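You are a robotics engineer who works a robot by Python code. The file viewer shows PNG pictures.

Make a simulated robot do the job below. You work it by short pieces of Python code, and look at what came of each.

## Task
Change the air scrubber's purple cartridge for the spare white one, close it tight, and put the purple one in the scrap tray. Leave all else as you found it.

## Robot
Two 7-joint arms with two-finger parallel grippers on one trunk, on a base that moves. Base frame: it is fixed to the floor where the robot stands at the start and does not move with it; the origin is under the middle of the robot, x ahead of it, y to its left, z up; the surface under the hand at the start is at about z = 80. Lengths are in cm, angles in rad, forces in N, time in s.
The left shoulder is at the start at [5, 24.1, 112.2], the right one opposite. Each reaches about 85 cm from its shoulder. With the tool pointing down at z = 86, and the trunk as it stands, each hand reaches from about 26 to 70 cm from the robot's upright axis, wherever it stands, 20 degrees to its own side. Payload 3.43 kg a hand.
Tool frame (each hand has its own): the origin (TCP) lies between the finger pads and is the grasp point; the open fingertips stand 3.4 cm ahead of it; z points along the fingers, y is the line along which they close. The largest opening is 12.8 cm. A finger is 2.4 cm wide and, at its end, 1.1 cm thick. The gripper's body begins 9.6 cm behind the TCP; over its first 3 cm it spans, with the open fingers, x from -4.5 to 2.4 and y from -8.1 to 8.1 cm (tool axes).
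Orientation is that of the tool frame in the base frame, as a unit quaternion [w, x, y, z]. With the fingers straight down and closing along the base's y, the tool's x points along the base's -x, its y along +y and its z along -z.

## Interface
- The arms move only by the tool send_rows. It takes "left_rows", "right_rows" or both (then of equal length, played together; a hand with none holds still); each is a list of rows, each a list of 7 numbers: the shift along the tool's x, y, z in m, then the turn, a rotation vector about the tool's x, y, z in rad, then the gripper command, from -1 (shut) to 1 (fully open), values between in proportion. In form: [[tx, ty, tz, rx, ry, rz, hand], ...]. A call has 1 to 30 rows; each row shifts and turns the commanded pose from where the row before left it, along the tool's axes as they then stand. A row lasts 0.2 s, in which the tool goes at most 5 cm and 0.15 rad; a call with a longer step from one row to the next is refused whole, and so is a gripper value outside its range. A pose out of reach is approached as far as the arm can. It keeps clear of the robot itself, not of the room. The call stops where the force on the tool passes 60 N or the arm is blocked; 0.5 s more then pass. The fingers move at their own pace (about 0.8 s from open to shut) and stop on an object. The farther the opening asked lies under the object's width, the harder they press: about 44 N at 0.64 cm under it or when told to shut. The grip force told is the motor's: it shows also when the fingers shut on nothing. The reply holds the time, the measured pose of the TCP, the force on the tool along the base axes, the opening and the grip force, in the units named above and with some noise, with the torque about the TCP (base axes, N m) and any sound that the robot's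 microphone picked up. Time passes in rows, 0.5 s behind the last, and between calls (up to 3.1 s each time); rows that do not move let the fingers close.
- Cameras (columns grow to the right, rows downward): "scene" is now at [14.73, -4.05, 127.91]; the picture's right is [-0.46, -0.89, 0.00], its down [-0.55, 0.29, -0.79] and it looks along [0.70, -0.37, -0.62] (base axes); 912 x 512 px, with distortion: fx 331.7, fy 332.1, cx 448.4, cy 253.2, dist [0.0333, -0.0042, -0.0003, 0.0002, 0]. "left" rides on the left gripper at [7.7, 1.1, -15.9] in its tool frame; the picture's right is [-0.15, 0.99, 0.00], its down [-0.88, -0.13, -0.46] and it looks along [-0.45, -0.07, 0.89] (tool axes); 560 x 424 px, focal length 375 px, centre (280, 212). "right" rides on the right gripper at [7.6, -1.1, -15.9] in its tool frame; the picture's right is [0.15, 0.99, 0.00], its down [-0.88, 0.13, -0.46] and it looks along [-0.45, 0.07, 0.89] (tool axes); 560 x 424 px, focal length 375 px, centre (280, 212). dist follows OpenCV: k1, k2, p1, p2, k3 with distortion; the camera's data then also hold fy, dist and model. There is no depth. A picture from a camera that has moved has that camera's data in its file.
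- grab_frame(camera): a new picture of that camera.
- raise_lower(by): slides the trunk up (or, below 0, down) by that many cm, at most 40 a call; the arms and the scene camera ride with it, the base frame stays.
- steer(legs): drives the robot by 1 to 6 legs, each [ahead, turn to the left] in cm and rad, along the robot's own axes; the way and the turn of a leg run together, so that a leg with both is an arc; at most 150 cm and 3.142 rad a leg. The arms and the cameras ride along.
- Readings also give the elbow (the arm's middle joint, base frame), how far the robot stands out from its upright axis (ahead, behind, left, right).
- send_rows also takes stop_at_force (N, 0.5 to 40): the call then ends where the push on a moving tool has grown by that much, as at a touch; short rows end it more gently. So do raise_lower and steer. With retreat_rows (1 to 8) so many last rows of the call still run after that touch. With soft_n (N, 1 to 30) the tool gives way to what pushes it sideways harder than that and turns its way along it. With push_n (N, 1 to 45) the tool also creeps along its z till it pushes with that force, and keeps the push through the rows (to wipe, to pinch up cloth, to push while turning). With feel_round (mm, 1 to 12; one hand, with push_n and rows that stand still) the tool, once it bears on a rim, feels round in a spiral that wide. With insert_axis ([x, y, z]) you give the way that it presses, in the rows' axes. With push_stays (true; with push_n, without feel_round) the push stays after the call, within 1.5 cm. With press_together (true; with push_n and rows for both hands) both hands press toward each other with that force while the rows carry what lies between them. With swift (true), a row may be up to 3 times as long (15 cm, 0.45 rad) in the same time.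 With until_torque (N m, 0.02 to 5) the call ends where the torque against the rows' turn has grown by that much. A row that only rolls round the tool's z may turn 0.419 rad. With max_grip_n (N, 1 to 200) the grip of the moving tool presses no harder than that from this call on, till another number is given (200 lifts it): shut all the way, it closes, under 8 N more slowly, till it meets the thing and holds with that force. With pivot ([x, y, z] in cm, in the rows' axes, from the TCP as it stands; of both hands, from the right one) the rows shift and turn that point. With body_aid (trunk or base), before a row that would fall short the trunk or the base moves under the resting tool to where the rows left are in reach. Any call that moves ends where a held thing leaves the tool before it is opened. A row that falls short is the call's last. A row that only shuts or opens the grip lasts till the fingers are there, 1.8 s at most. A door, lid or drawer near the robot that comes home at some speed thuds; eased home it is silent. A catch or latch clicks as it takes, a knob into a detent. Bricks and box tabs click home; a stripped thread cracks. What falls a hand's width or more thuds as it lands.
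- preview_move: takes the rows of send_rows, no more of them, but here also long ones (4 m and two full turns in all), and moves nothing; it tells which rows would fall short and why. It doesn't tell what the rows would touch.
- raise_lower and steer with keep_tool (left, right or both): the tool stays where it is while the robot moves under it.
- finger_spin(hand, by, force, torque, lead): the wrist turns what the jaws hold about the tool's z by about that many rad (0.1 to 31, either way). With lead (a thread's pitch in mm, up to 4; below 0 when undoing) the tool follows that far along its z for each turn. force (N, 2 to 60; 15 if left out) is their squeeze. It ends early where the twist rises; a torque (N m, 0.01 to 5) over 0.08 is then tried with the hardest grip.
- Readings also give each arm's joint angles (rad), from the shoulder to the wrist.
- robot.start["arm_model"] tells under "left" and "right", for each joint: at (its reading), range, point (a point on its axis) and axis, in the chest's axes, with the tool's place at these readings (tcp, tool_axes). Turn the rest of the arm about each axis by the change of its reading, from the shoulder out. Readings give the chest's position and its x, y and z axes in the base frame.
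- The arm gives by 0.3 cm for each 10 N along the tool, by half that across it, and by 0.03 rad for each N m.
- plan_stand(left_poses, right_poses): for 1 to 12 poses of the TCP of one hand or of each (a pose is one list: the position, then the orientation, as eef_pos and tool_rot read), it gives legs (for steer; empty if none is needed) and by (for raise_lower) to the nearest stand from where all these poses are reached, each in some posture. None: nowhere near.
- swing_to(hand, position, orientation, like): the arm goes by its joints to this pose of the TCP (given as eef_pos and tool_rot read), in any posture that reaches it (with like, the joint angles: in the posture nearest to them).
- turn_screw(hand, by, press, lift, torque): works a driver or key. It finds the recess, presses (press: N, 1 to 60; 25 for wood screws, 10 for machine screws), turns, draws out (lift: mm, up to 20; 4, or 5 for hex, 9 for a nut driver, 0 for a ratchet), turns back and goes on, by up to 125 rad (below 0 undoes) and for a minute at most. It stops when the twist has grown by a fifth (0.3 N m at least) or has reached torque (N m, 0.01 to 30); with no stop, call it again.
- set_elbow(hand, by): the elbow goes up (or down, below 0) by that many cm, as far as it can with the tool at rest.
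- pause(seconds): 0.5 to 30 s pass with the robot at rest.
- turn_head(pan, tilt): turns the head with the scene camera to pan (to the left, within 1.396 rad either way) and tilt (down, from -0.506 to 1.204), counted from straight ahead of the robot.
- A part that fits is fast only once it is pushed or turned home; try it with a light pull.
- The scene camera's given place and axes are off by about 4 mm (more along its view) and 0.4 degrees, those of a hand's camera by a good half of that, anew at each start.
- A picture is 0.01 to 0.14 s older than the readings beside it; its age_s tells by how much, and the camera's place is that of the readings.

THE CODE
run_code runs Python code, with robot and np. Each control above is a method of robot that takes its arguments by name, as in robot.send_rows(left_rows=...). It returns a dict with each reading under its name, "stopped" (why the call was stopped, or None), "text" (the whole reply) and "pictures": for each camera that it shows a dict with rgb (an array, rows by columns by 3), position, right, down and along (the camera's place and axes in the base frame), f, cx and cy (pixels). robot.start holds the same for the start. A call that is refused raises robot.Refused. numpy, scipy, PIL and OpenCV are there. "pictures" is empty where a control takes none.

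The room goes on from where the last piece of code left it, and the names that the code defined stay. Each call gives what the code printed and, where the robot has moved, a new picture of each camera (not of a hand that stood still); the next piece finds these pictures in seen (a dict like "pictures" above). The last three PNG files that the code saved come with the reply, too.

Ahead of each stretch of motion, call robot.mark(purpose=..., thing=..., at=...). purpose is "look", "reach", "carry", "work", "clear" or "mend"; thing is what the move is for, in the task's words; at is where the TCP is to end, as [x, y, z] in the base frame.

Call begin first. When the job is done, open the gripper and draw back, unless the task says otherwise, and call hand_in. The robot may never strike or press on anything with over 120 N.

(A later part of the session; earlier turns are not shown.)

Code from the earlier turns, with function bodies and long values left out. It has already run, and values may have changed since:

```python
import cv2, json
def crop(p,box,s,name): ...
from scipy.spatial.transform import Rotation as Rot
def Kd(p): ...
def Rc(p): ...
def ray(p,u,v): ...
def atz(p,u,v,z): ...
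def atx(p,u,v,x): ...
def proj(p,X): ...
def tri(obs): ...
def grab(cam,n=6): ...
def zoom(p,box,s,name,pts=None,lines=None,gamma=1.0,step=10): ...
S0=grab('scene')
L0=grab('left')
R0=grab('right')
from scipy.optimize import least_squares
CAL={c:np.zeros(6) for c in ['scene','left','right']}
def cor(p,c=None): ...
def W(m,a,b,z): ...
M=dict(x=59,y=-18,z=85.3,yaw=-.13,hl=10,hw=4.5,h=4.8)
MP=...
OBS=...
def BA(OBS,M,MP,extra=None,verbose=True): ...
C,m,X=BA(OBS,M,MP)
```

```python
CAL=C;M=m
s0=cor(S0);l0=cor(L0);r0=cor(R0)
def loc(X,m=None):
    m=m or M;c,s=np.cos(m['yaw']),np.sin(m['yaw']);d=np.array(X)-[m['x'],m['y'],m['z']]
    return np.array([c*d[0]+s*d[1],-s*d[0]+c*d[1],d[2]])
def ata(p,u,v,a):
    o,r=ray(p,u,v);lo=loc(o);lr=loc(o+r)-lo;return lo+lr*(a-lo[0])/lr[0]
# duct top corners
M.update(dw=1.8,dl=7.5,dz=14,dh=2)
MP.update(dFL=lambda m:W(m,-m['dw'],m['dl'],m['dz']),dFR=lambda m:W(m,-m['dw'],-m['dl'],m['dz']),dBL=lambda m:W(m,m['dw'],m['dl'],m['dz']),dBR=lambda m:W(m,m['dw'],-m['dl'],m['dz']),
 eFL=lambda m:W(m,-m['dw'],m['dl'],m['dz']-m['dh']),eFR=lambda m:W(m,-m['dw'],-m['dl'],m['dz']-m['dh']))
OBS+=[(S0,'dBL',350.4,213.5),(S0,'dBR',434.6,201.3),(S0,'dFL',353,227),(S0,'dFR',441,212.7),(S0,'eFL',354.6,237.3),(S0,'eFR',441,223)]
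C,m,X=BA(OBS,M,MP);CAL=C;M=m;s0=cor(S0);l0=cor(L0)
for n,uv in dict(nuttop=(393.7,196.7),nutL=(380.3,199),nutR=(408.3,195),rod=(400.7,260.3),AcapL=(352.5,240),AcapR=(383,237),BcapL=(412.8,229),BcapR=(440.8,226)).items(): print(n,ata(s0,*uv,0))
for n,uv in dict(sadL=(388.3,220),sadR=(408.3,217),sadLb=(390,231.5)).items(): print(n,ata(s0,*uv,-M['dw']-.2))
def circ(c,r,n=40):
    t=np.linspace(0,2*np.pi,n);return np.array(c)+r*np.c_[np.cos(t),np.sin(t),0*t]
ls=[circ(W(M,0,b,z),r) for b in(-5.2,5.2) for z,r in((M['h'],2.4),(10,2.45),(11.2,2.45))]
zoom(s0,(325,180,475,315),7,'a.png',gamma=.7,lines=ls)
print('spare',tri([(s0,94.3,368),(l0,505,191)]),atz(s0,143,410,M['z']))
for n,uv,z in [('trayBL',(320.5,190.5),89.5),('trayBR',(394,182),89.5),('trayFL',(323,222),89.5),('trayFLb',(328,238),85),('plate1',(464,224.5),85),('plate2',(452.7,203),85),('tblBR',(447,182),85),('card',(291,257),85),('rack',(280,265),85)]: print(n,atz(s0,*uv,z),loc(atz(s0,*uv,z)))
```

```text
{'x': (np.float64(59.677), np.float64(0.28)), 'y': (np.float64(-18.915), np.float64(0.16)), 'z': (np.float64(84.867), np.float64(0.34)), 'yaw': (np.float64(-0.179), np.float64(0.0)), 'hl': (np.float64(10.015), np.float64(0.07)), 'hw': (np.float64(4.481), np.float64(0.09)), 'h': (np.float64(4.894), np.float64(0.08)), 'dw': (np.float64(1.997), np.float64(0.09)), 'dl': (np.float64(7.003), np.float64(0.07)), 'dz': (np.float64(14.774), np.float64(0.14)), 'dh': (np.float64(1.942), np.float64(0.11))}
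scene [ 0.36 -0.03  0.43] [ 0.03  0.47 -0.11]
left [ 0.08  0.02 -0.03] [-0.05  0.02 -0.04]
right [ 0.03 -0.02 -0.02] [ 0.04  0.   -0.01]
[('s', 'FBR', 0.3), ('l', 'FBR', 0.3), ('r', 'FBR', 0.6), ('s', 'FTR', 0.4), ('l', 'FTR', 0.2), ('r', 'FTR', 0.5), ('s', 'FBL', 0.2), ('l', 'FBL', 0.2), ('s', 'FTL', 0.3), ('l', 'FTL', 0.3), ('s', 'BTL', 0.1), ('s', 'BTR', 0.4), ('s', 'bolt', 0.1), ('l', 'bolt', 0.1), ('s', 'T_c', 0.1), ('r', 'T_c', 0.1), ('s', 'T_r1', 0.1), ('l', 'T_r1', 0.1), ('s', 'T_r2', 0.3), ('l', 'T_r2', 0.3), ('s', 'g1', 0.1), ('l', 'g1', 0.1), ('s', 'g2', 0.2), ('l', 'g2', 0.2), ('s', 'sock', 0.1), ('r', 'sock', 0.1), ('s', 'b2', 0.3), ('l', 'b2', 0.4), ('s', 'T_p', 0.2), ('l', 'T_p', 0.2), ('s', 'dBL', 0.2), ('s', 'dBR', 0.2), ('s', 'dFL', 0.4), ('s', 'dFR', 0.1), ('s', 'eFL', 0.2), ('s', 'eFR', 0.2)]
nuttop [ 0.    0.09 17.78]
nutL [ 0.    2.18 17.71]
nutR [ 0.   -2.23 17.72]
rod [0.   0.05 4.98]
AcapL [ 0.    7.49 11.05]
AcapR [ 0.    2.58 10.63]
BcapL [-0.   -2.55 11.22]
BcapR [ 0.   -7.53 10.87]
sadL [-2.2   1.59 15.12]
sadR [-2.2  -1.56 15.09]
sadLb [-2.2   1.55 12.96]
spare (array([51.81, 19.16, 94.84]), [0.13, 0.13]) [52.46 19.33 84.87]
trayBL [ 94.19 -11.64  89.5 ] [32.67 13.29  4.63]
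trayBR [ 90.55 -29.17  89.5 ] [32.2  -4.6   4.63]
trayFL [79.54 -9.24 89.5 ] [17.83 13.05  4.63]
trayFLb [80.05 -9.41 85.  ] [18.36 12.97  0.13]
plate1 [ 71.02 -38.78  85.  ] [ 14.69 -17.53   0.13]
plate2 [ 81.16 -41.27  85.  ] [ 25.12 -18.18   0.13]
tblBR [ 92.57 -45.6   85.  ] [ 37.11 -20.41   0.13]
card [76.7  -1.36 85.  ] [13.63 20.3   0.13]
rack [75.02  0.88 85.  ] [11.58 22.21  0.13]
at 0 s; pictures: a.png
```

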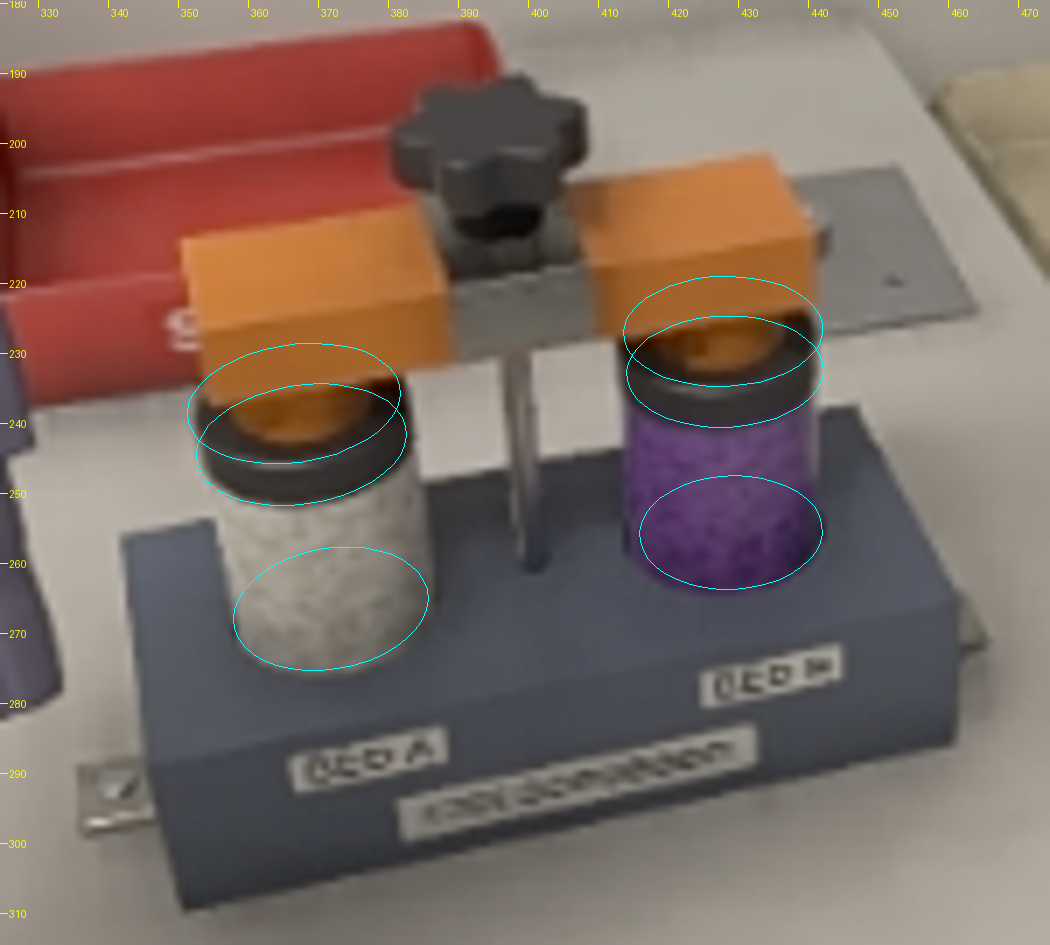

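```python
def fitcirc(groups,x0):
    # groups: (pic, pts, fn(x)->(center,r))
    def f(x):
        r=[]
        for p,pts,fn in groups:
            c,rad=fn(x);uv=proj(p,circ(c,rad,720))
            for q in pts:
                d=np.linalg.norm(uv-q,axis=1);i=d.argmin();t=uv[(i+1)%719]-uv[i-1 if i else 718];t/=np.linalg.norm(t);e=q-uv[i];r.append(t[0]*e[1]-t[1]*e[0])
        return np.array(r)
    s=least_squares(f,x0,diff_step=1e-4);return s.x,np.abs(s.fun).max()
top=lambda x:([x[0],x[1],x[2]],x[4]);bot=lambda x:([x[0],x[1],x[3]],x[4])
x,e=fitcirc([(s0,np.array([(63.3,378),(66,370),(77,386.6),(90,385),(105,378.5),(118,367),(123,356)]),top),(s0,np.array([(128,430.3),(140,428.7),(152,422.5),(163,412),(168.7,400)]),bot),
 (l0,np.array([(531.7,190),(528,178),(520,170.5),(505,167.7),(492,171.5)]),top),(l0,np.array([(433.5,150),(440,142.5),(450,137),(458,135.7),(466,137)]),bot)],[52,19.2,94.8,85,2.5])
print('spare',x,e);SP=x
print('green',[loc(atz(s0,*uv,80)) for uv in[(556,357),(600,420),(660,505)]],loc(atz(cor(R0),335,0,80)),'robot',loc([0,0,0]))
def ori(yaw,tilt=0):
    # fingers down, leaning ahead by tilt; heading yaw
    return Rot.from_euler('z',yaw)*Rot.from_euler('y',np.pi-tilt)
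def Q(R): q=R.as_quat();return [q[3],q[0],q[1],q[2]]
def RQ(q): return Rot.from_quat([q[1],q[2],q[3],q[0]])
def pose(p,R): return [float(v) for v in list(p)+Q(R)]
y=M['yaw']
r=robot.plan_stand(left_poses=[pose([52,19.2,94],ori(-1.0)),pose(W(M,0,-5,10),ori(y-np.pi/2)),pose(W(M,0,-5,18),ori(y-np.pi/2))],right_poses=[pose(W(M,0,0,22),ori(y-np.pi/2)),pose(W(M,-13,-8,3),ori(y-np.pi/2)),pose(W(M,23,1,9),ori(0,.8))])
print(r)
r=robot.grab_frame(camera='left');print(r.keys());print(r['text'])
```

```text
spare [52.31 19.17 94.6  84.87  2.48] 1.505471330897163
green [array([-20.58, -21.25,  -4.87]), array([-31.36, -21.5 ,  -4.87]), array([-41.57, -21.79,  -4.87])] [-33.36 -21.34  -4.87] robot [-62.09   8.01 -84.87]
{'stopped': None, 'text': 'legs: None\nby: None', 'legs': None, 'by': None, 'pictures': {}}
dict_keys(['stopped', 'text', 'taken', 'pictures'])
taken
at 0 s; pictures: scene
```

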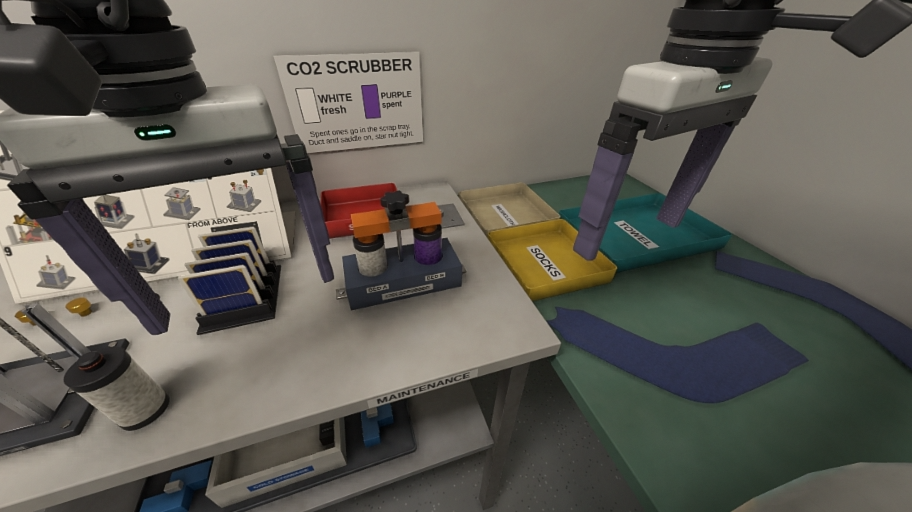

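```python
AM=robot.start['arm_model']
def FK(h,q,full=False):
    a=AM[h];R=np.eye(3);t=np.zeros(3);pts=[];axs=[]
    for i in range(7):
        p=np.array(a['point'][i]);ax=np.array(a['axis'][i]);ax=ax/np.linalg.norm(ax)
        pts.append(R@p+t);axs.append(R@ax)
        Ri=cv2.Rodrigues(ax*(q[i]-a['at'][i]))[0]
        t=R@(p-Ri@p)+t;R=R@Ri
    P=R@np.array(a['tcp'])+t;T=R@np.array(a['tool_axes']).T
    return (P,T,np.array(pts),np.array(axs)) if full else (P,T)
def IK(h,p,R,q0,base,it=150):
    Rb=Rot.from_euler('z',base[2]).as_matrix();pc=Rb.T@(np.array(p)-[base[0],base[1],base[3]]);Rc_=Rb.T@R.as_matrix()
    lo,hi=np.array(AM[h]['range']).T;q=np.array(q0,float)
    for i in range(it):
        P,T,pts,axs=FK(h,q,True)
        e=np.r_[(pc-P),30*Rot.from_matrix(Rc_@T.T).as_rotvec()]
        if np.linalg.norm(e)<.01:break
        J=np.r_[np.cross(axs,P-pts).T,30*axs.T]
        w=np.clip(np.minimum(q-lo,hi-q)/.4,.03,1)
        dq=w*(J.T@np.linalg.solve((J*w)@J.T+4*np.eye(6),e));dq*=min(1,.2/np.abs(dq).max())
        q=np.clip(q+dq,lo+.02,hi-.02)
    return q,round(float(np.linalg.norm(e)),2)
ql=robot.start['left_joint angles'];qr=robot.start['right_joint angles']
for base in [(9,-1.3,-.3,116),(9,-1.3,-.3,120),(8,-1,-.25,120),(10,0,0,118)]:
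    print(base)
    for h,n,p,R in [('left','spare',[52.3,19.2,94],ori(-.2)),('left','B',W(M,0,-5,10),ori(y-np.pi/2)),('left','B+',W(M,0,-5,10),ori(y+np.pi/2)),('left','Bup',W(M,0,-5,18),ori(y-np.pi/2)),('right','nut',W(M,0,0,24),ori(y-np.pi/2)),('right','park',W(M,-13,-8,3),ori(y-np.pi/2)),('right','tray',W(M,23,1,9),ori(0,.8)),('right','spare',[52.3,19.2,94],ori(0))]:
        print('  ',h,n,*IK(h,p,R,ql if h=='left' else qr,base))
print(robot.plan_stand(left_poses=[pose(W(M,0,-5,10),ori(y-np.pi/2))])['text'])
print(robot.plan_stand(right_poses=[pose(W(M,0,0,22),ori(y-np.pi/2)),pose(W(M,23,1,9),ori(0,.8))])['text'])
print(robot.plan_stand(right_poses=[pose(W(M,0,0,22),ori(y-np.pi/2)),pose(W(M,23,1,9),ori(0,.5)),pose([52.3,19.2,94],ori(0))])['text'])
print(robot.plan_stand(right_poses=[pose(W(M,23,1,9),ori(0,0))])['text'])
```

```text
(9, -1.3, -0.3, 116)
   left spare [ 1.6   1.33 -1.54  2.19 -1.53  1.61 -2.18] 0.0
   left B [ 1.61 -0.09 -1.55  0.99 -1.57  1.57 -2.98] 16.05
   left B+ [ 1.68 -0.19 -1.7   0.75 -1.39  1.55 -0.51] 0.0
   left Bup [ 1.7  -0.11 -1.41  0.93 -1.57  1.73 -2.98] 16.83
   right nut [-1.13  2.55  1.45  1.29 -1.19  1.62 -0.64] 20.65
   right park [-1.13  2.55  0.98  1.91 -1.37  1.07 -0.41] 6.42
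   right tray [-1.13  2.55  1.    1.31 -2.06  0.59 -1.85] 34.52
   right spare [-1.13  2.55  1.41  1.76 -1.36  1.15 -1.4 ] 52.35
(9, -1.3, -0.3, 120)
   left spare [ 1.52  1.33 -1.6   2.19 -1.63  1.51 -2.18] 0.0
   left B [ 1.57 -0.09 -1.63  0.99 -1.57  1.49 -2.98] 15.89
   left B+ [ 1.6  -0.19 -1.72  0.76 -1.44  1.49 -0.51] 0.0
   left Bup [ 1.66 -0.1  -1.48  0.97 -1.57  1.65 -2.98] 16.36
   right nut [-1.13  2.55  1.38  1.34 -1.19  1.53 -0.63] 20.2
   right park [-1.13  2.55  0.89  1.91 -1.42  0.96 -0.39] 9.33
   right tray [-1.13  2.55  0.94  1.33 -2.19  0.55 -1.69] 36.79
   right spare [-1.13  2.55  1.35  1.79 -1.43  1.09 -1.36] 53.54
(8, -1, -0.25, 120)
   left spare [ 1.52  1.22 -1.6   2.11 -1.62  1.52 -2.2 ] 0.0
   left B [ 1.57 -0.17 -1.63  0.89 -1.57  1.48 -2.98] 18.11
   left B+ [ 1.58 -0.36 -1.71  0.49 -1.44  1.51 -0.66] 0.01
   left Bup [ 1.66 -0.18 -1.49  0.86 -1.57  1.63 -2.98] 18.59
   right nut [-1.13  2.55  1.36  1.31 -1.19  1.54 -0.65] 18.15
   right park [-1.13  2.55  0.85  1.9  -1.41  0.95 -0.39] 7.27
   right tray [-1.13  2.55  0.91  1.29 -2.15  0.52 -1.73] 34.69
   right spare [-1.13  2.55  1.34  1.75 -1.41  1.1  -1.4 ] 51.8
(10, 0, 0, 118)
   left spare [ 1.56  0.82 -1.57  1.95 -1.58  1.57 -2.21] 0.01
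   left B [ 1.59 -0.38 -1.59  0.7  -1.57  1.47 -2.98] 25.97
   left B+ [ 1.58 -0.38 -1.57  0.46 -1.57  1.53 -0.68] 16.15
   left Bup [ 1.71 -0.38 -1.45  0.67 -1.55  1.6  -2.98] 26.72
   right nut [-1.03  2.55  1.23  1.51 -1.13  1.58 -0.56] 0.01
   right park [-0.86  2.46  0.44  2.2  -1.42  0.78 -0.25] 0.0
   right tray [-1.13  2.55  0.75  1.37 -2.07  0.53 -1.74] 12.34
   right spare [-1.13  2.55  1.3   1.69 -1.33  1.16 -1.44] 39.35
legs: [[0.0, -0.464], [16.77, 0.0], [0.0, -0.059]]
by: 0.0
legs: [[15.0, 0.0]]
by: 0.0
legs: [[0.0, 0.321], [23.72, 0.0], [0.0, -0.321]]
by: 0.0
legs: [[15.0, 0.0], [0.0, 1.047]]
by: 0.0
at 0 s; pictures: scene
```

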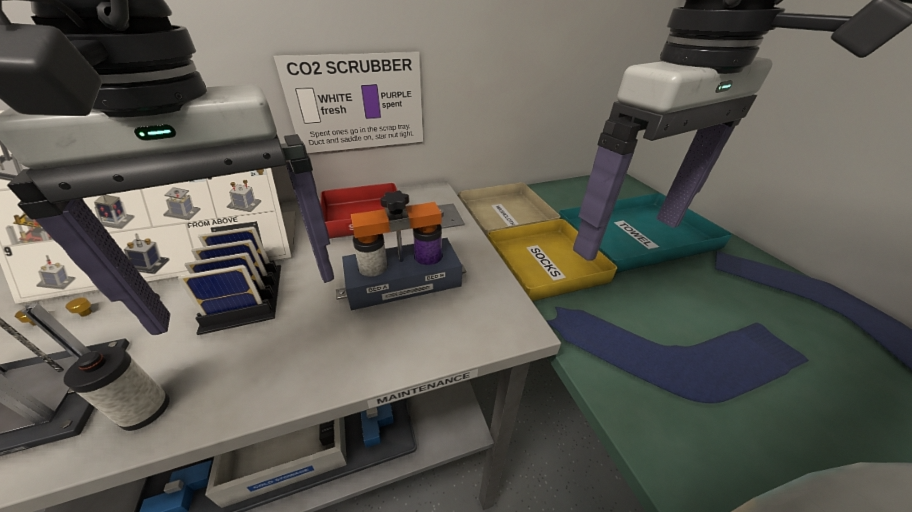

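```python
qn=[1.8,.6,-1.45,1.2,-1.4,1.7,0]
for base in [(9,-1.3,-.3,112.3),(9,-1.3,-.3,118),(10,-1.3,-.26,118),(10,-1.3,-.26,112.3)]:
    print(base)
    for h,n,p,R in [('left','spare',[52.3,19.2,94],ori(y+np.pi/2)),('left','B+',W(M,0,-5,10),ori(y+np.pi/2)),('left','Bup',W(M,0,-5,18),ori(y+np.pi/2)),('left','nut',W(M,0,0,24),ori(y+np.pi/2)),('right','nut',W(M,0,0,26),ori(y-np.pi/2)),('right','nut',W(M,0,0,19),ori(y-np.pi/2)),('right','park',W(M,-13,-8,3),ori(y-np.pi/2)),('right','purple',W(M,0,-5,9),ori(.3,.85)),('right','tray',W(M,23,1,9),ori(0,.85)),('right','trayup',W(M,23,1,15),ori(0,.85))]:
        print('  ',h,n,*IK(h,p,R,ql if h=='left' else qn,base))
```

```text
(9, -1.3, -0.3, 112.3)
   left spare [ 1.81  1.32 -1.65  2.18 -1.43  1.67 -0.59] 0.0
   left B+ [ 1.74 -0.2  -1.68  0.72 -1.36  1.6  -0.53] 0.0
   left Bup [ 1.87 -0.28 -1.65  0.54 -1.28  1.74 -0.62] 0.0
   left nut [ 1.99 -0.12 -1.63  0.7  -1.22  1.81 -0.6 ] 0.0
   right nut [ 1.96 -0.01 -1.47  0.79 -1.35  1.91 -0.84] 0.0
   right nut [ 1.83  0.07 -1.48  0.99 -1.41  1.8  -0.74] 0.01
   right park [ 1.56  0.59 -1.58  1.9  -1.59  1.55 -0.39] 0.01
   right purple [ 1.75  0.76 -1.88  2.04 -2.26  0.75 -2.1 ] 0.0
   right tray [ 1.6  -0.01 -1.78  0.74 -1.9   0.71 -2.44] 0.01
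   right trayup [ 1.68 -0.   -1.7   0.74 -1.85  0.81 -2.52] 0.0
(9, -1.3, -0.3, 118)
   left spare [ 1.68  1.33 -1.71  2.19 -1.57  1.53 -0.59] 0.0
   left B+ [ 1.64 -0.19 -1.71  0.76 -1.41  1.52 -0.51] 0.0
   left Bup [ 1.78 -0.22 -1.67  0.69 -1.33  1.64 -0.54] 0.0
   left nut [ 1.89 -0.05 -1.64  0.87 -1.27  1.71 -0.52] 0.0
   right nut [ 1.85  0.06 -1.48  0.96 -1.4   1.82 -0.76] 0.0
   right nut [ 1.73  0.11 -1.51  1.09 -1.46  1.71 -0.7 ] 0.0
   right park [ 1.47  0.58 -1.66  1.87 -1.7   1.46 -0.39] 0.0
   right purple [ 1.68  0.72 -1.99  2.   -2.48  0.68 -1.94] 0.01
   right tray [ 1.51 -0.04 -1.85  0.68 -1.94  0.62 -2.4 ] 0.01
   right trayup [ 1.6  -0.01 -1.78  0.74 -1.9   0.72 -2.45] 0.01
(10, -1.3, -0.26, 118)
   left spare [ 1.68  1.28 -1.71  2.2  -1.56  1.53 -0.57] 0.0
   left B+ [ 1.64 -0.25 -1.71  0.73 -1.41  1.52 -0.51] 0.01
   left Bup [ 1.78 -0.28 -1.66  0.66 -1.33  1.64 -0.55] 0.01
   left nut [ 1.9  -0.1  -1.63  0.85 -1.26  1.71 -0.53] 0.01
   right nut [ 1.85  0.16 -1.47  1.1  -1.39  1.82 -0.68] 0.0
   right nut [ 1.73  0.21 -1.51  1.22 -1.46  1.71 -0.63] 0.0
   right park [ 1.46  0.66 -1.66  1.96 -1.71  1.46 -0.34] 0.0
   right purple [ 1.67  0.8  -1.99  2.08 -2.53  0.72 -1.91] 0.01
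   right tray [ 1.55  0.08 -1.9   0.88 -2.04  0.64 -2.22] 0.0
   right trayup [ 1.64  0.12 -1.82  0.93 -1.98  0.74 -2.3 ] 0.01
(10, -1.3, -0.26, 112.3)
   left spare [ 1.81  1.27 -1.65  2.18 -1.43  1.66 -0.57] 0.01
   left B+ [ 1.74 -0.26 -1.67  0.69 -1.35  1.6  -0.54] 0.01
   left Bup [ 1.88 -0.34 -1.64  0.5  -1.28  1.74 -0.63] 0.01
   left nut [ 1.99 -0.17 -1.62  0.67 -1.21  1.81 -0.61] 0.0
   right nut [ 1.96  0.1  -1.46  0.95 -1.33  1.91 -0.74] 0.0
   right nut [ 1.83  0.17 -1.48  1.13 -1.4   1.8  -0.66] 0.0
   right park [ 1.56  0.67 -1.58  1.98 -1.59  1.56 -0.34] 0.0
   right purple [ 1.75  0.84 -1.88  2.11 -2.3   0.79 -2.07] 0.0
   right tray [ 1.63  0.11 -1.82  0.93 -1.98  0.73 -2.3 ] 0.01
   right trayup [ 1.71  0.12 -1.74  0.93 -1.91  0.83 -2.39] 0.0
at 0 s; pictures: none, as the robot has not moved
```

```python
r0=cor(R0)
zoom(r0,(380,0,560,80),6,'a.png',gamma=.6)
zoom(l0,(0,0,560,110),2.2,'b.png',gamma=.6,step=50)
zoom(s0,(100,380,560,512),2.8,'c.png',gamma=.7,step=50)
for z in (0,5,10,20,30): print(z,atz(r0,535,20,z),atz(r0,512,5,z),atz(r0,440,3,z),atz(l0,280,0,z))
print('shelf corner',tri([(s0,493,447),(l0,119,68)]))
print('leg foot',atz(l0,172,58,0),loc(atz(l0,172,58,0)),atz(r0,543,165,0))
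```

```text
0 [14.65 35.43  0.  ] [11.94 27.04  0.  ] [14.5   6.09  0.  ] [31.5   3.17  0.  ]
5 [15.09 32.43  5.  ] [12.5  24.37  5.  ] [14.95  4.27  5.  ] [31.7   3.15  5.  ]
10 [15.54 29.42 10.  ] [13.05 21.7  10.  ] [15.4   2.44 10.  ] [31.9   3.12 10.  ]
20 [16.43 23.42 20.  ] [14.16 16.37 20.  ] [16.31 -1.21 20.  ] [32.29  3.07 20.  ]
30 [17.32 17.42 30.  ] [15.27 11.04 30.  ] [17.21 -4.86 30.  ] [32.69  3.01 30.  ]
shelf corner (array([ 40.2 , -30.77,  42.74]), [0.32, 0.32])
leg foot [ 42.  -31.8   0. ] [-15.11 -15.82 -84.87] [57.06 58.67  0.  ]
at 0 s; pictures: a.png, b.png, c.png
```

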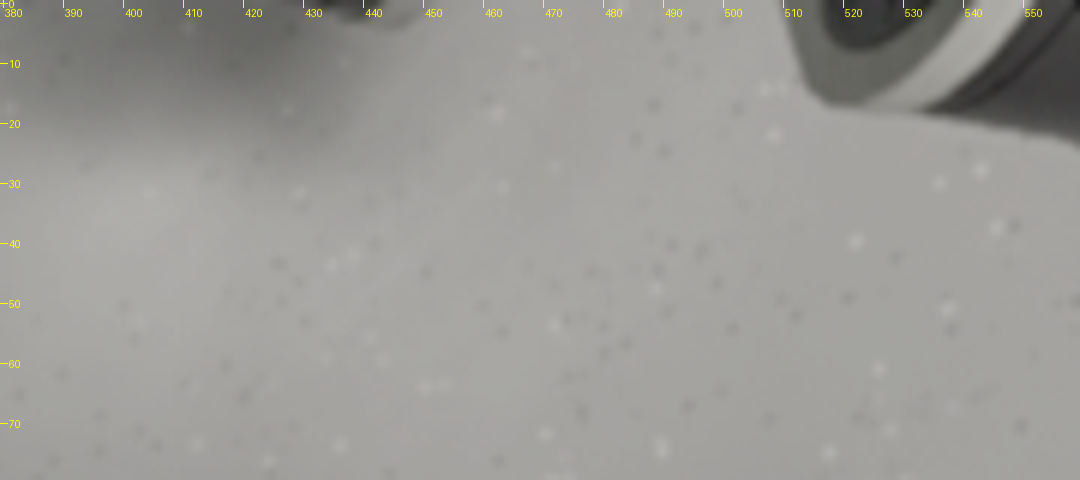

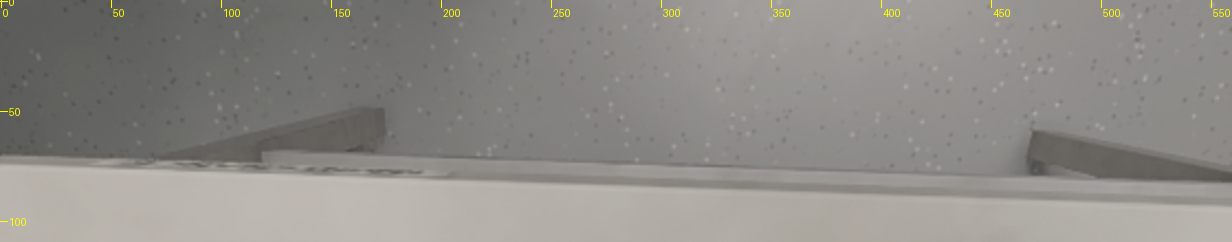

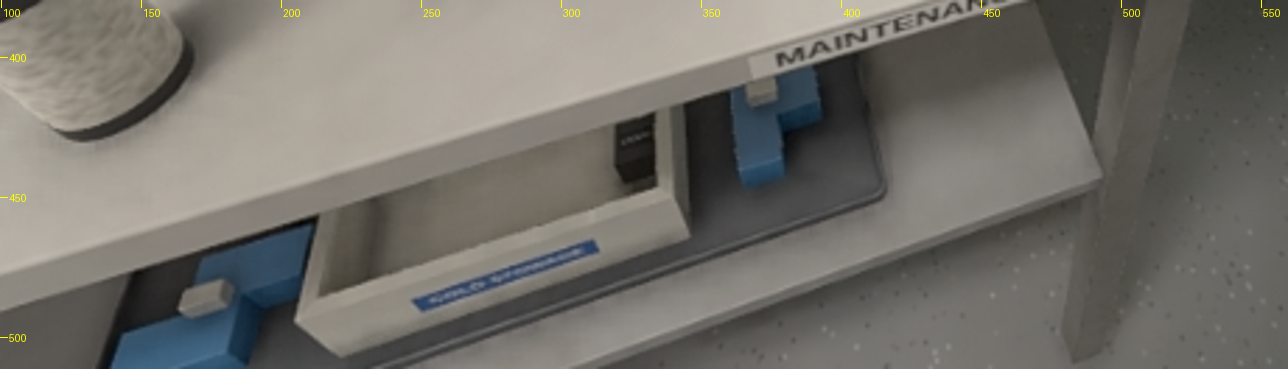

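```python
from scipy.spatial.transform import Slerp
from scipy.ndimage import gaussian_filter1d
ST=dict(robot.start);GR={'left':12.8,'right':12.8}
def upd(r,show=None):
    ST.update({k:v for k,v in r.items() if k!='pictures'})
    known=set(robot.start.keys())
    print('t',r.get('t'),'stopped:',r['stopped'],{k:v for k,v in r.items() if k not in known})
    for h in show or []:
        print(' ',h,'pos',r[h+'_eef_pos'],'rot',r[h+'_tool_rot'],'F',r[h+'_wrist_force'],'M',r[h+'_moment'],'w',r[h+'_grip_width'],'gf',r[h+'_grasp_force'],'q',r[h+'_joint angles'])
    return r
def cur(h): return np.array(ST[h+'_eef_pos'],float),RQ(ST[h+'_tool_rot'])
gv=lambda w:float(np.clip(2*w/12.8-1,-1,1))
def dense(h,wps,v,w,blend):
    p,R=cur(h);Ps=[p];Rs=[R];Gs=[GR[h]]
    for a in wps:
        Ps.append(np.array(a[0],float));Rs.append(a[1] if a[1] is not None else Rs[-1]);Gs.append(a[2] if len(a)>2 and a[2] is not None else Gs[-1])
    d=[max(np.linalg.norm(Ps[i+1]-Ps[i])/(wps[i][3] if len(wps[i])>3 else v),(Rs[i].inv()*Rs[i+1]).magnitude()/w,1e-3) for i in range(len(wps))]
    T=np.r_[0,np.cumsum(d)];s=np.linspace(0,T[-1],600)
    q=Slerp(T,Rot.concatenate(Rs))(s).as_quat()
    for i in range(1,600):
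        if q[i]@q[i-1]<0:q[i]*=-1
    A=np.c_[np.array([np.interp(s,T,np.array(Ps)[:,k]) for k in range(3)]).T,q,np.interp(s,T,Gs)]
    if len(wps)>1 and blend>0:
        E=np.r_[2*A[0]-A[:0:-1],A,2*A[-1]-A[-2::-1]];A=gaussian_filter1d(E,blend/T[-1]*600,axis=0)[599:1199]
    return A,T[-1]
def sample(A,n):
    k=min(3,n/2);t=np.arange(n)+.5;vel=np.minimum(1,np.minimum(t,n-t)/k);u=np.r_[0,np.cumsum(vel)]/vel.sum()
    return np.array([np.interp(u*599,np.arange(600),A[:,j]) for j in range(8)]).T
def torows(B):
    rows=[]
    for a,b in zip(B[:-1],B[1:]):
        Ra,Rb=Rot.from_quat(a[3:7]),Rot.from_quat(b[3:7])
        rows.append([float(x) for x in list(Ra.inv().apply(b[:3]-a[:3])/100)+list((Ra.inv()*Rb).as_rotvec())]+[gv(b[7])])
    return rows
def plan(v=4.0,w=.14,blend=.6,nmin=3,**hw):
    D={h:dense(h,x,v,w,blend) for h,x in hw.items()}
    T=max(t for _,t in D.values());n=max(nmin,int(np.ceil(T+3 if T>3 else 2*T+.5)))
    global LASTB;LASTB={h:sample(A,n) for h,(A,_) in D.items()}
    return {h+'_rows':torows(B) for h,B in LASTB.items()}
def send(rows,**kw):
    r=robot.send_rows(**rows,**kw)
    for k,x in rows.items(): GR[k[:-5]]=(x[-1][6]+1)*6.4
    return upd(r,[k[:-5] for k in rows])
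def prev(rows):
    r=robot.preview_move(**rows);print('preview',{k:len(v) for k,v in rows.items()},r['text']);return r
def mark(p,t,at): robot.mark(purpose=p,thing=t,at=[float(v) for v in at])
def G(cam,n=6):
    p=grab(cam,n);p['cam']=cam;return p
base=(13.9,-1.7,-.25,112.3)
for h,n,p,R in [('left','spare',[52.3,19.2,94],ori(y+np.pi/2)),('left','spare',[52.3,19.2,106],ori(y+np.pi/2)),('left','Bup',W(M,0,-5,18),ori(y+np.pi/2)),('right','nut',W(M,0,0,26),ori(y-np.pi/2)),('right','park',W(M,-13,-8,3),ori(y-np.pi/2)),('right','purple',W(M,0,-5,9),ori(.3,.65)),('right','tray',W(M,24,1,9),ori(0,.65))]:
    print('  ',h,n,*IK(h,p,R,ql if h=='left' else qn,base))
RL=ori(y+np.pi/2)
rows=plan(left=[([52.3,19.2,105],RL,8.0)]);prev(rows)
```

```text
left spare [ 1.83  1.33 -1.64  2.32 -1.4   1.66 -0.5 ] 0.0
   left spare [ 2.13  1.22 -1.56  2.15 -1.1   1.9  -0.49] 0.0
   left Bup [ 1.91 -0.24 -1.63  0.81 -1.24  1.7  -0.43] 0.0
   right nut [ 1.96  0.22 -1.43  1.21 -1.28  1.91 -0.58] 0.0
   right park [ 1.56  0.74 -1.58  2.14 -1.59  1.56 -0.24] 0.0
   right purple [ 1.7   0.85 -1.7   2.16 -2.02  1.05 -2.24] 0.0
   right tray [ 1.63  0.12 -1.69  0.91 -1.84  0.98 -2.48] 0.0
preview {'left_rows': 13} every row is in reach
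at 0 s; pictures: scene
```

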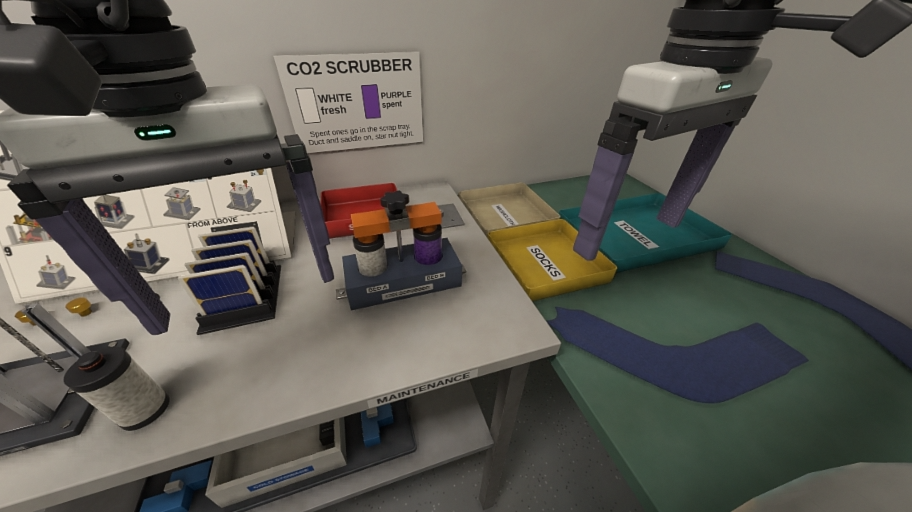

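```python
mark('reach','spare white cartridge',[52.3,19.2,105])
r=send(rows)
S1=G('scene');L1=G('left')
zoom(cor(L1),(150,80,410,320),4,'a.png',gamma=.7,lines=[circ([SP[0],SP[1],z],2.48) for z in (SP[2],SP[3])],step=20)
print(r['stands out'])
```

```text
t 3.0 stopped: None {"left joints allow a turn about the tool's z of": [2.094, -4.189]}
  left pos [52.37, 19.09, 104.98] rot [-0.002, -0.641, 0.768, -0.002] F [0.4, -0.1, -0.1] M [-0.01, -0.03, 0.01] w 8.0 gf 0.0 q [1.957, 0.557, -1.66, 1.335, -1.274, 1.756, -0.96]
[59.2, 28.0, 45.4, 59.5]
at 3 s; pictures: scene, left, a.png
```

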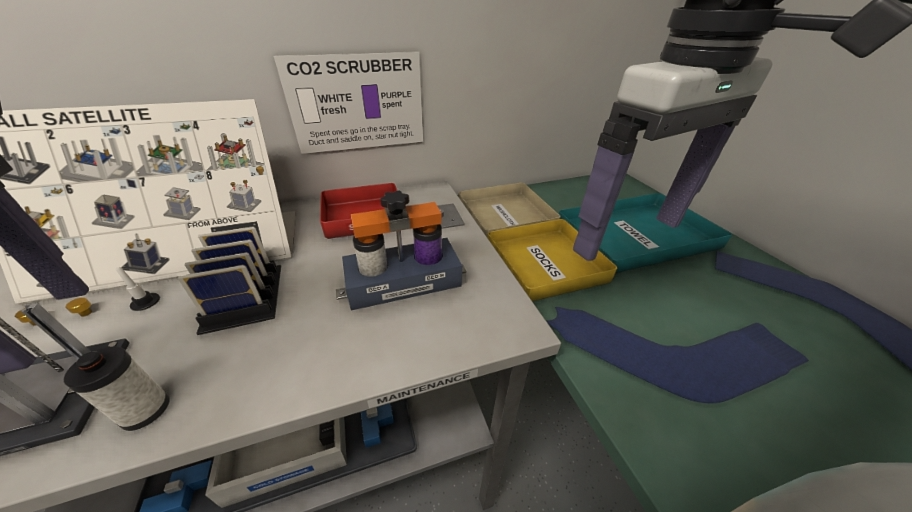

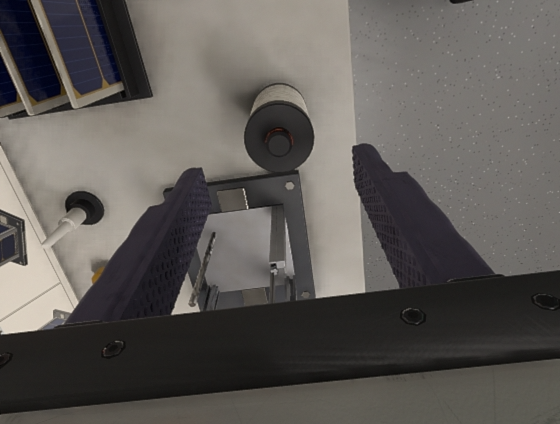

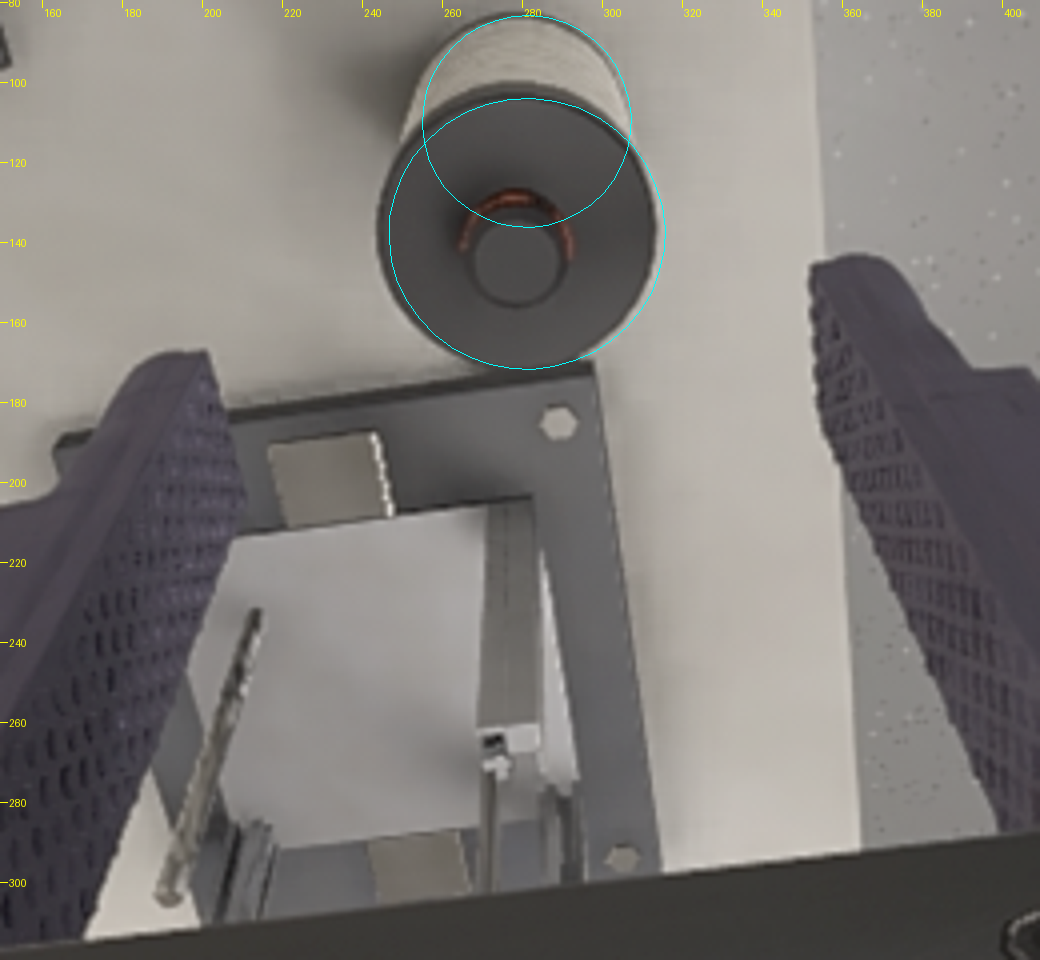

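```python
zoom(cor(L1),(60,0,200,130),7,'a.png',gamma=.7)
zoom(cor(S1),(300,170,420,250),8,'b.png',gamma=.7)
mark('reach','air scrubber',[36.9,-47,108.4])
r=upd(robot.steer(legs=[[14,-0.25]],keep_tool='left'),['left','right'])
print(r['text'])
```

```text
t 6.8 stopped: None {}
  left pos [52.08, 19.22, 104.82] rot [0.001, -0.641, 0.768, 0.001] F [0.8, 0.2, 0.4] M [0.01, -0.04, 0.0] w 8.0 gf 0.1 q [2.126, 1.234, -1.588, 2.166, -1.121, 1.88, -0.501]
  right pos [36.79, -47.0, 108.55] rot [0.0, 0.125, 0.992, 0.002] F [0.2, -0.4, -0.1] M [-0.02, 0.03, -0.03] w 12.82 gf 0.0 q [-0.093, 1.963, 0.525, 1.948, -1.037, 1.784, -2.58]
t: 6.8
left_eef_pos: [52.08, 19.22, 104.82]
left_tool_rot: [0.001, -0.641, 0.768, 0.001]
left_wrist_force: [0.8, 0.2, 0.4]
left_moment: [0.01, -0.04, 0.0]
left_grip_width: 8.0
left_grasp_force: 0.1
left_joint angles: [2.126, 1.234, -1.588, 2.166, -1.121, 1.88, -0.501]
left_elbow: [41.41, 45.49, 118.48]
right_eef_pos: [36.79, -47.0, 108.55]
right_tool_rot: [0.0, 0.125, 0.992, 0.002]
right_wrist_force: [0.2, -0.4, -0.1]
right_moment: [-0.02, 0.03, -0.03]
right_grip_width: 12.82
right_grasp_force: 0.0
right_joint angles: [-0.093, 1.963, 0.525, 1.948, -1.037, 1.784, -2.58]
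right_elbow: [8.49, -54.38, 124.71]
trunk travel left (down, up): [-29.3, 10.8]
robot x, y, heading: [14.16, -1.62, -0.251]
stands out: [38.7, 28.0, 58.9, 59.5]
chest position: [13.76, -1.76, 112.01]
chest axes: [[0.9694, -0.2456, 0.0001], [0.2456, 0.9694, -0.0001], [-0.0001, 0.0001, 1.0]]
head pan, tilt: [-0.482, 0.663]
at 7 s; pictures: scene, right, a.png, b.png
```

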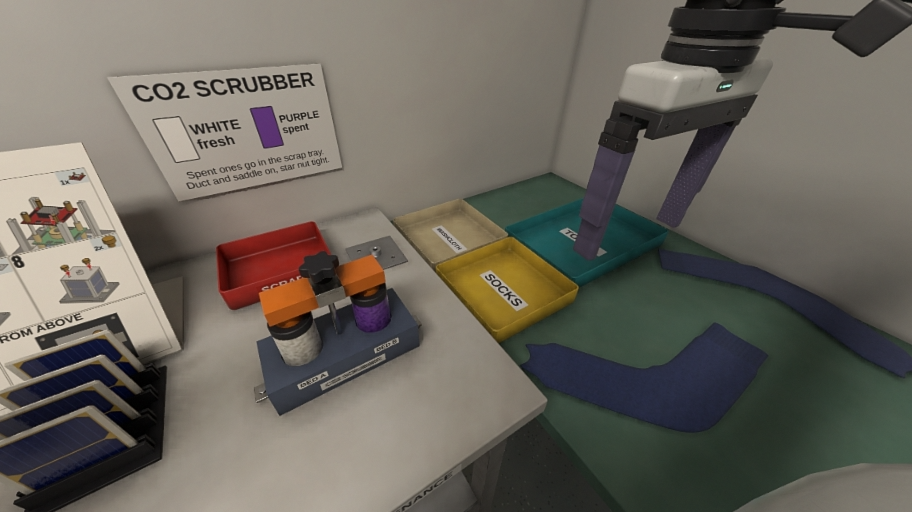

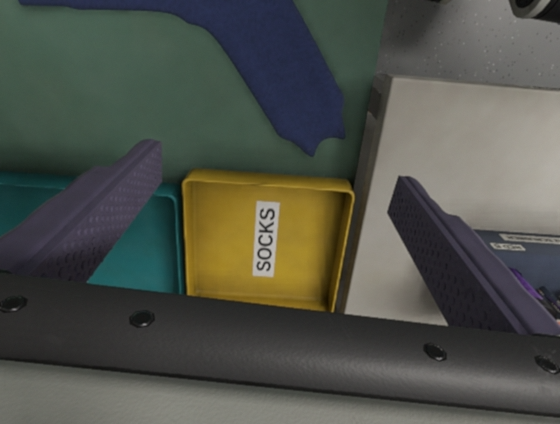

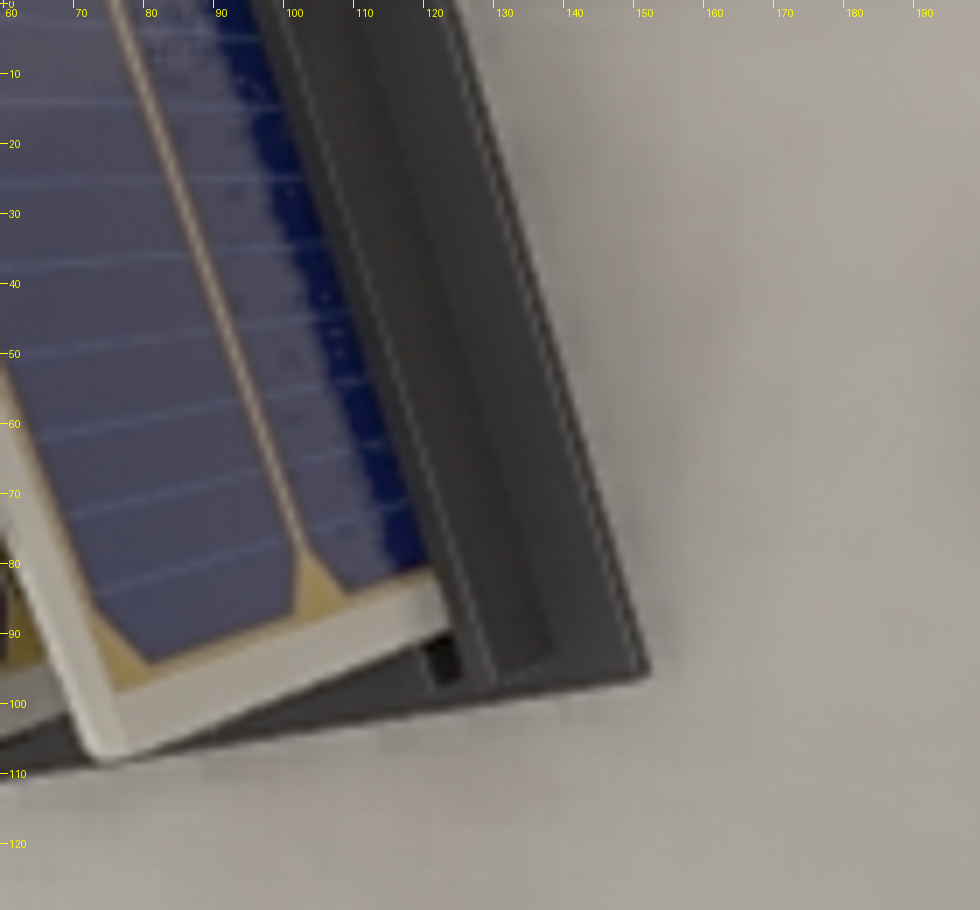

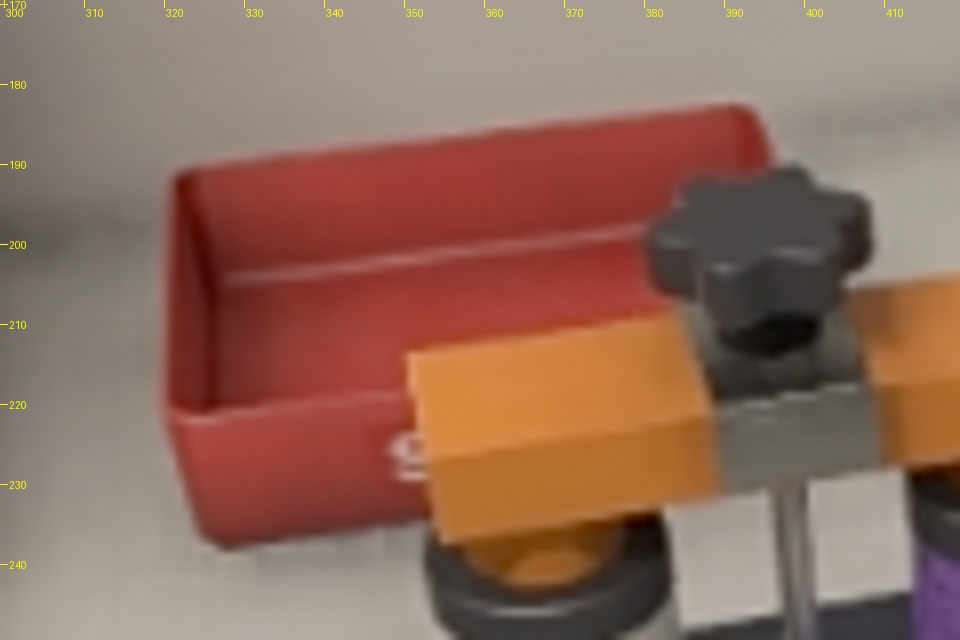

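```python
S2=G('scene');R2=G('right');L2=G('left')
s2=cor(S2)
zoom(s2,(245,240,430,420),6,'a.png',gamma=.7,pts=[MP[k](M) for k in MP]+[W(M,0,0,17.75),X['bolt']])
zoom(s2,(290,245,355,315),15,'b.png',gamma=.55,step=5)
zoom(cor(R2),(440,210,560,340),8,'c.png',gamma=.7,pts=[MP[k](M) for k in MP])
print(proj(s2,[X['T_c'],X['sock'],X['T_r1']]),proj(cor(R2),[X['T_c'],X['sock']]))
```

```text
[[547.75 398.96]
 [525.16 343.6 ]
 [162.11 457.48]] [[391.34  76.36]
 [311.25 156.16]]
at 7 s; pictures: a.png, b.png, c.png
```

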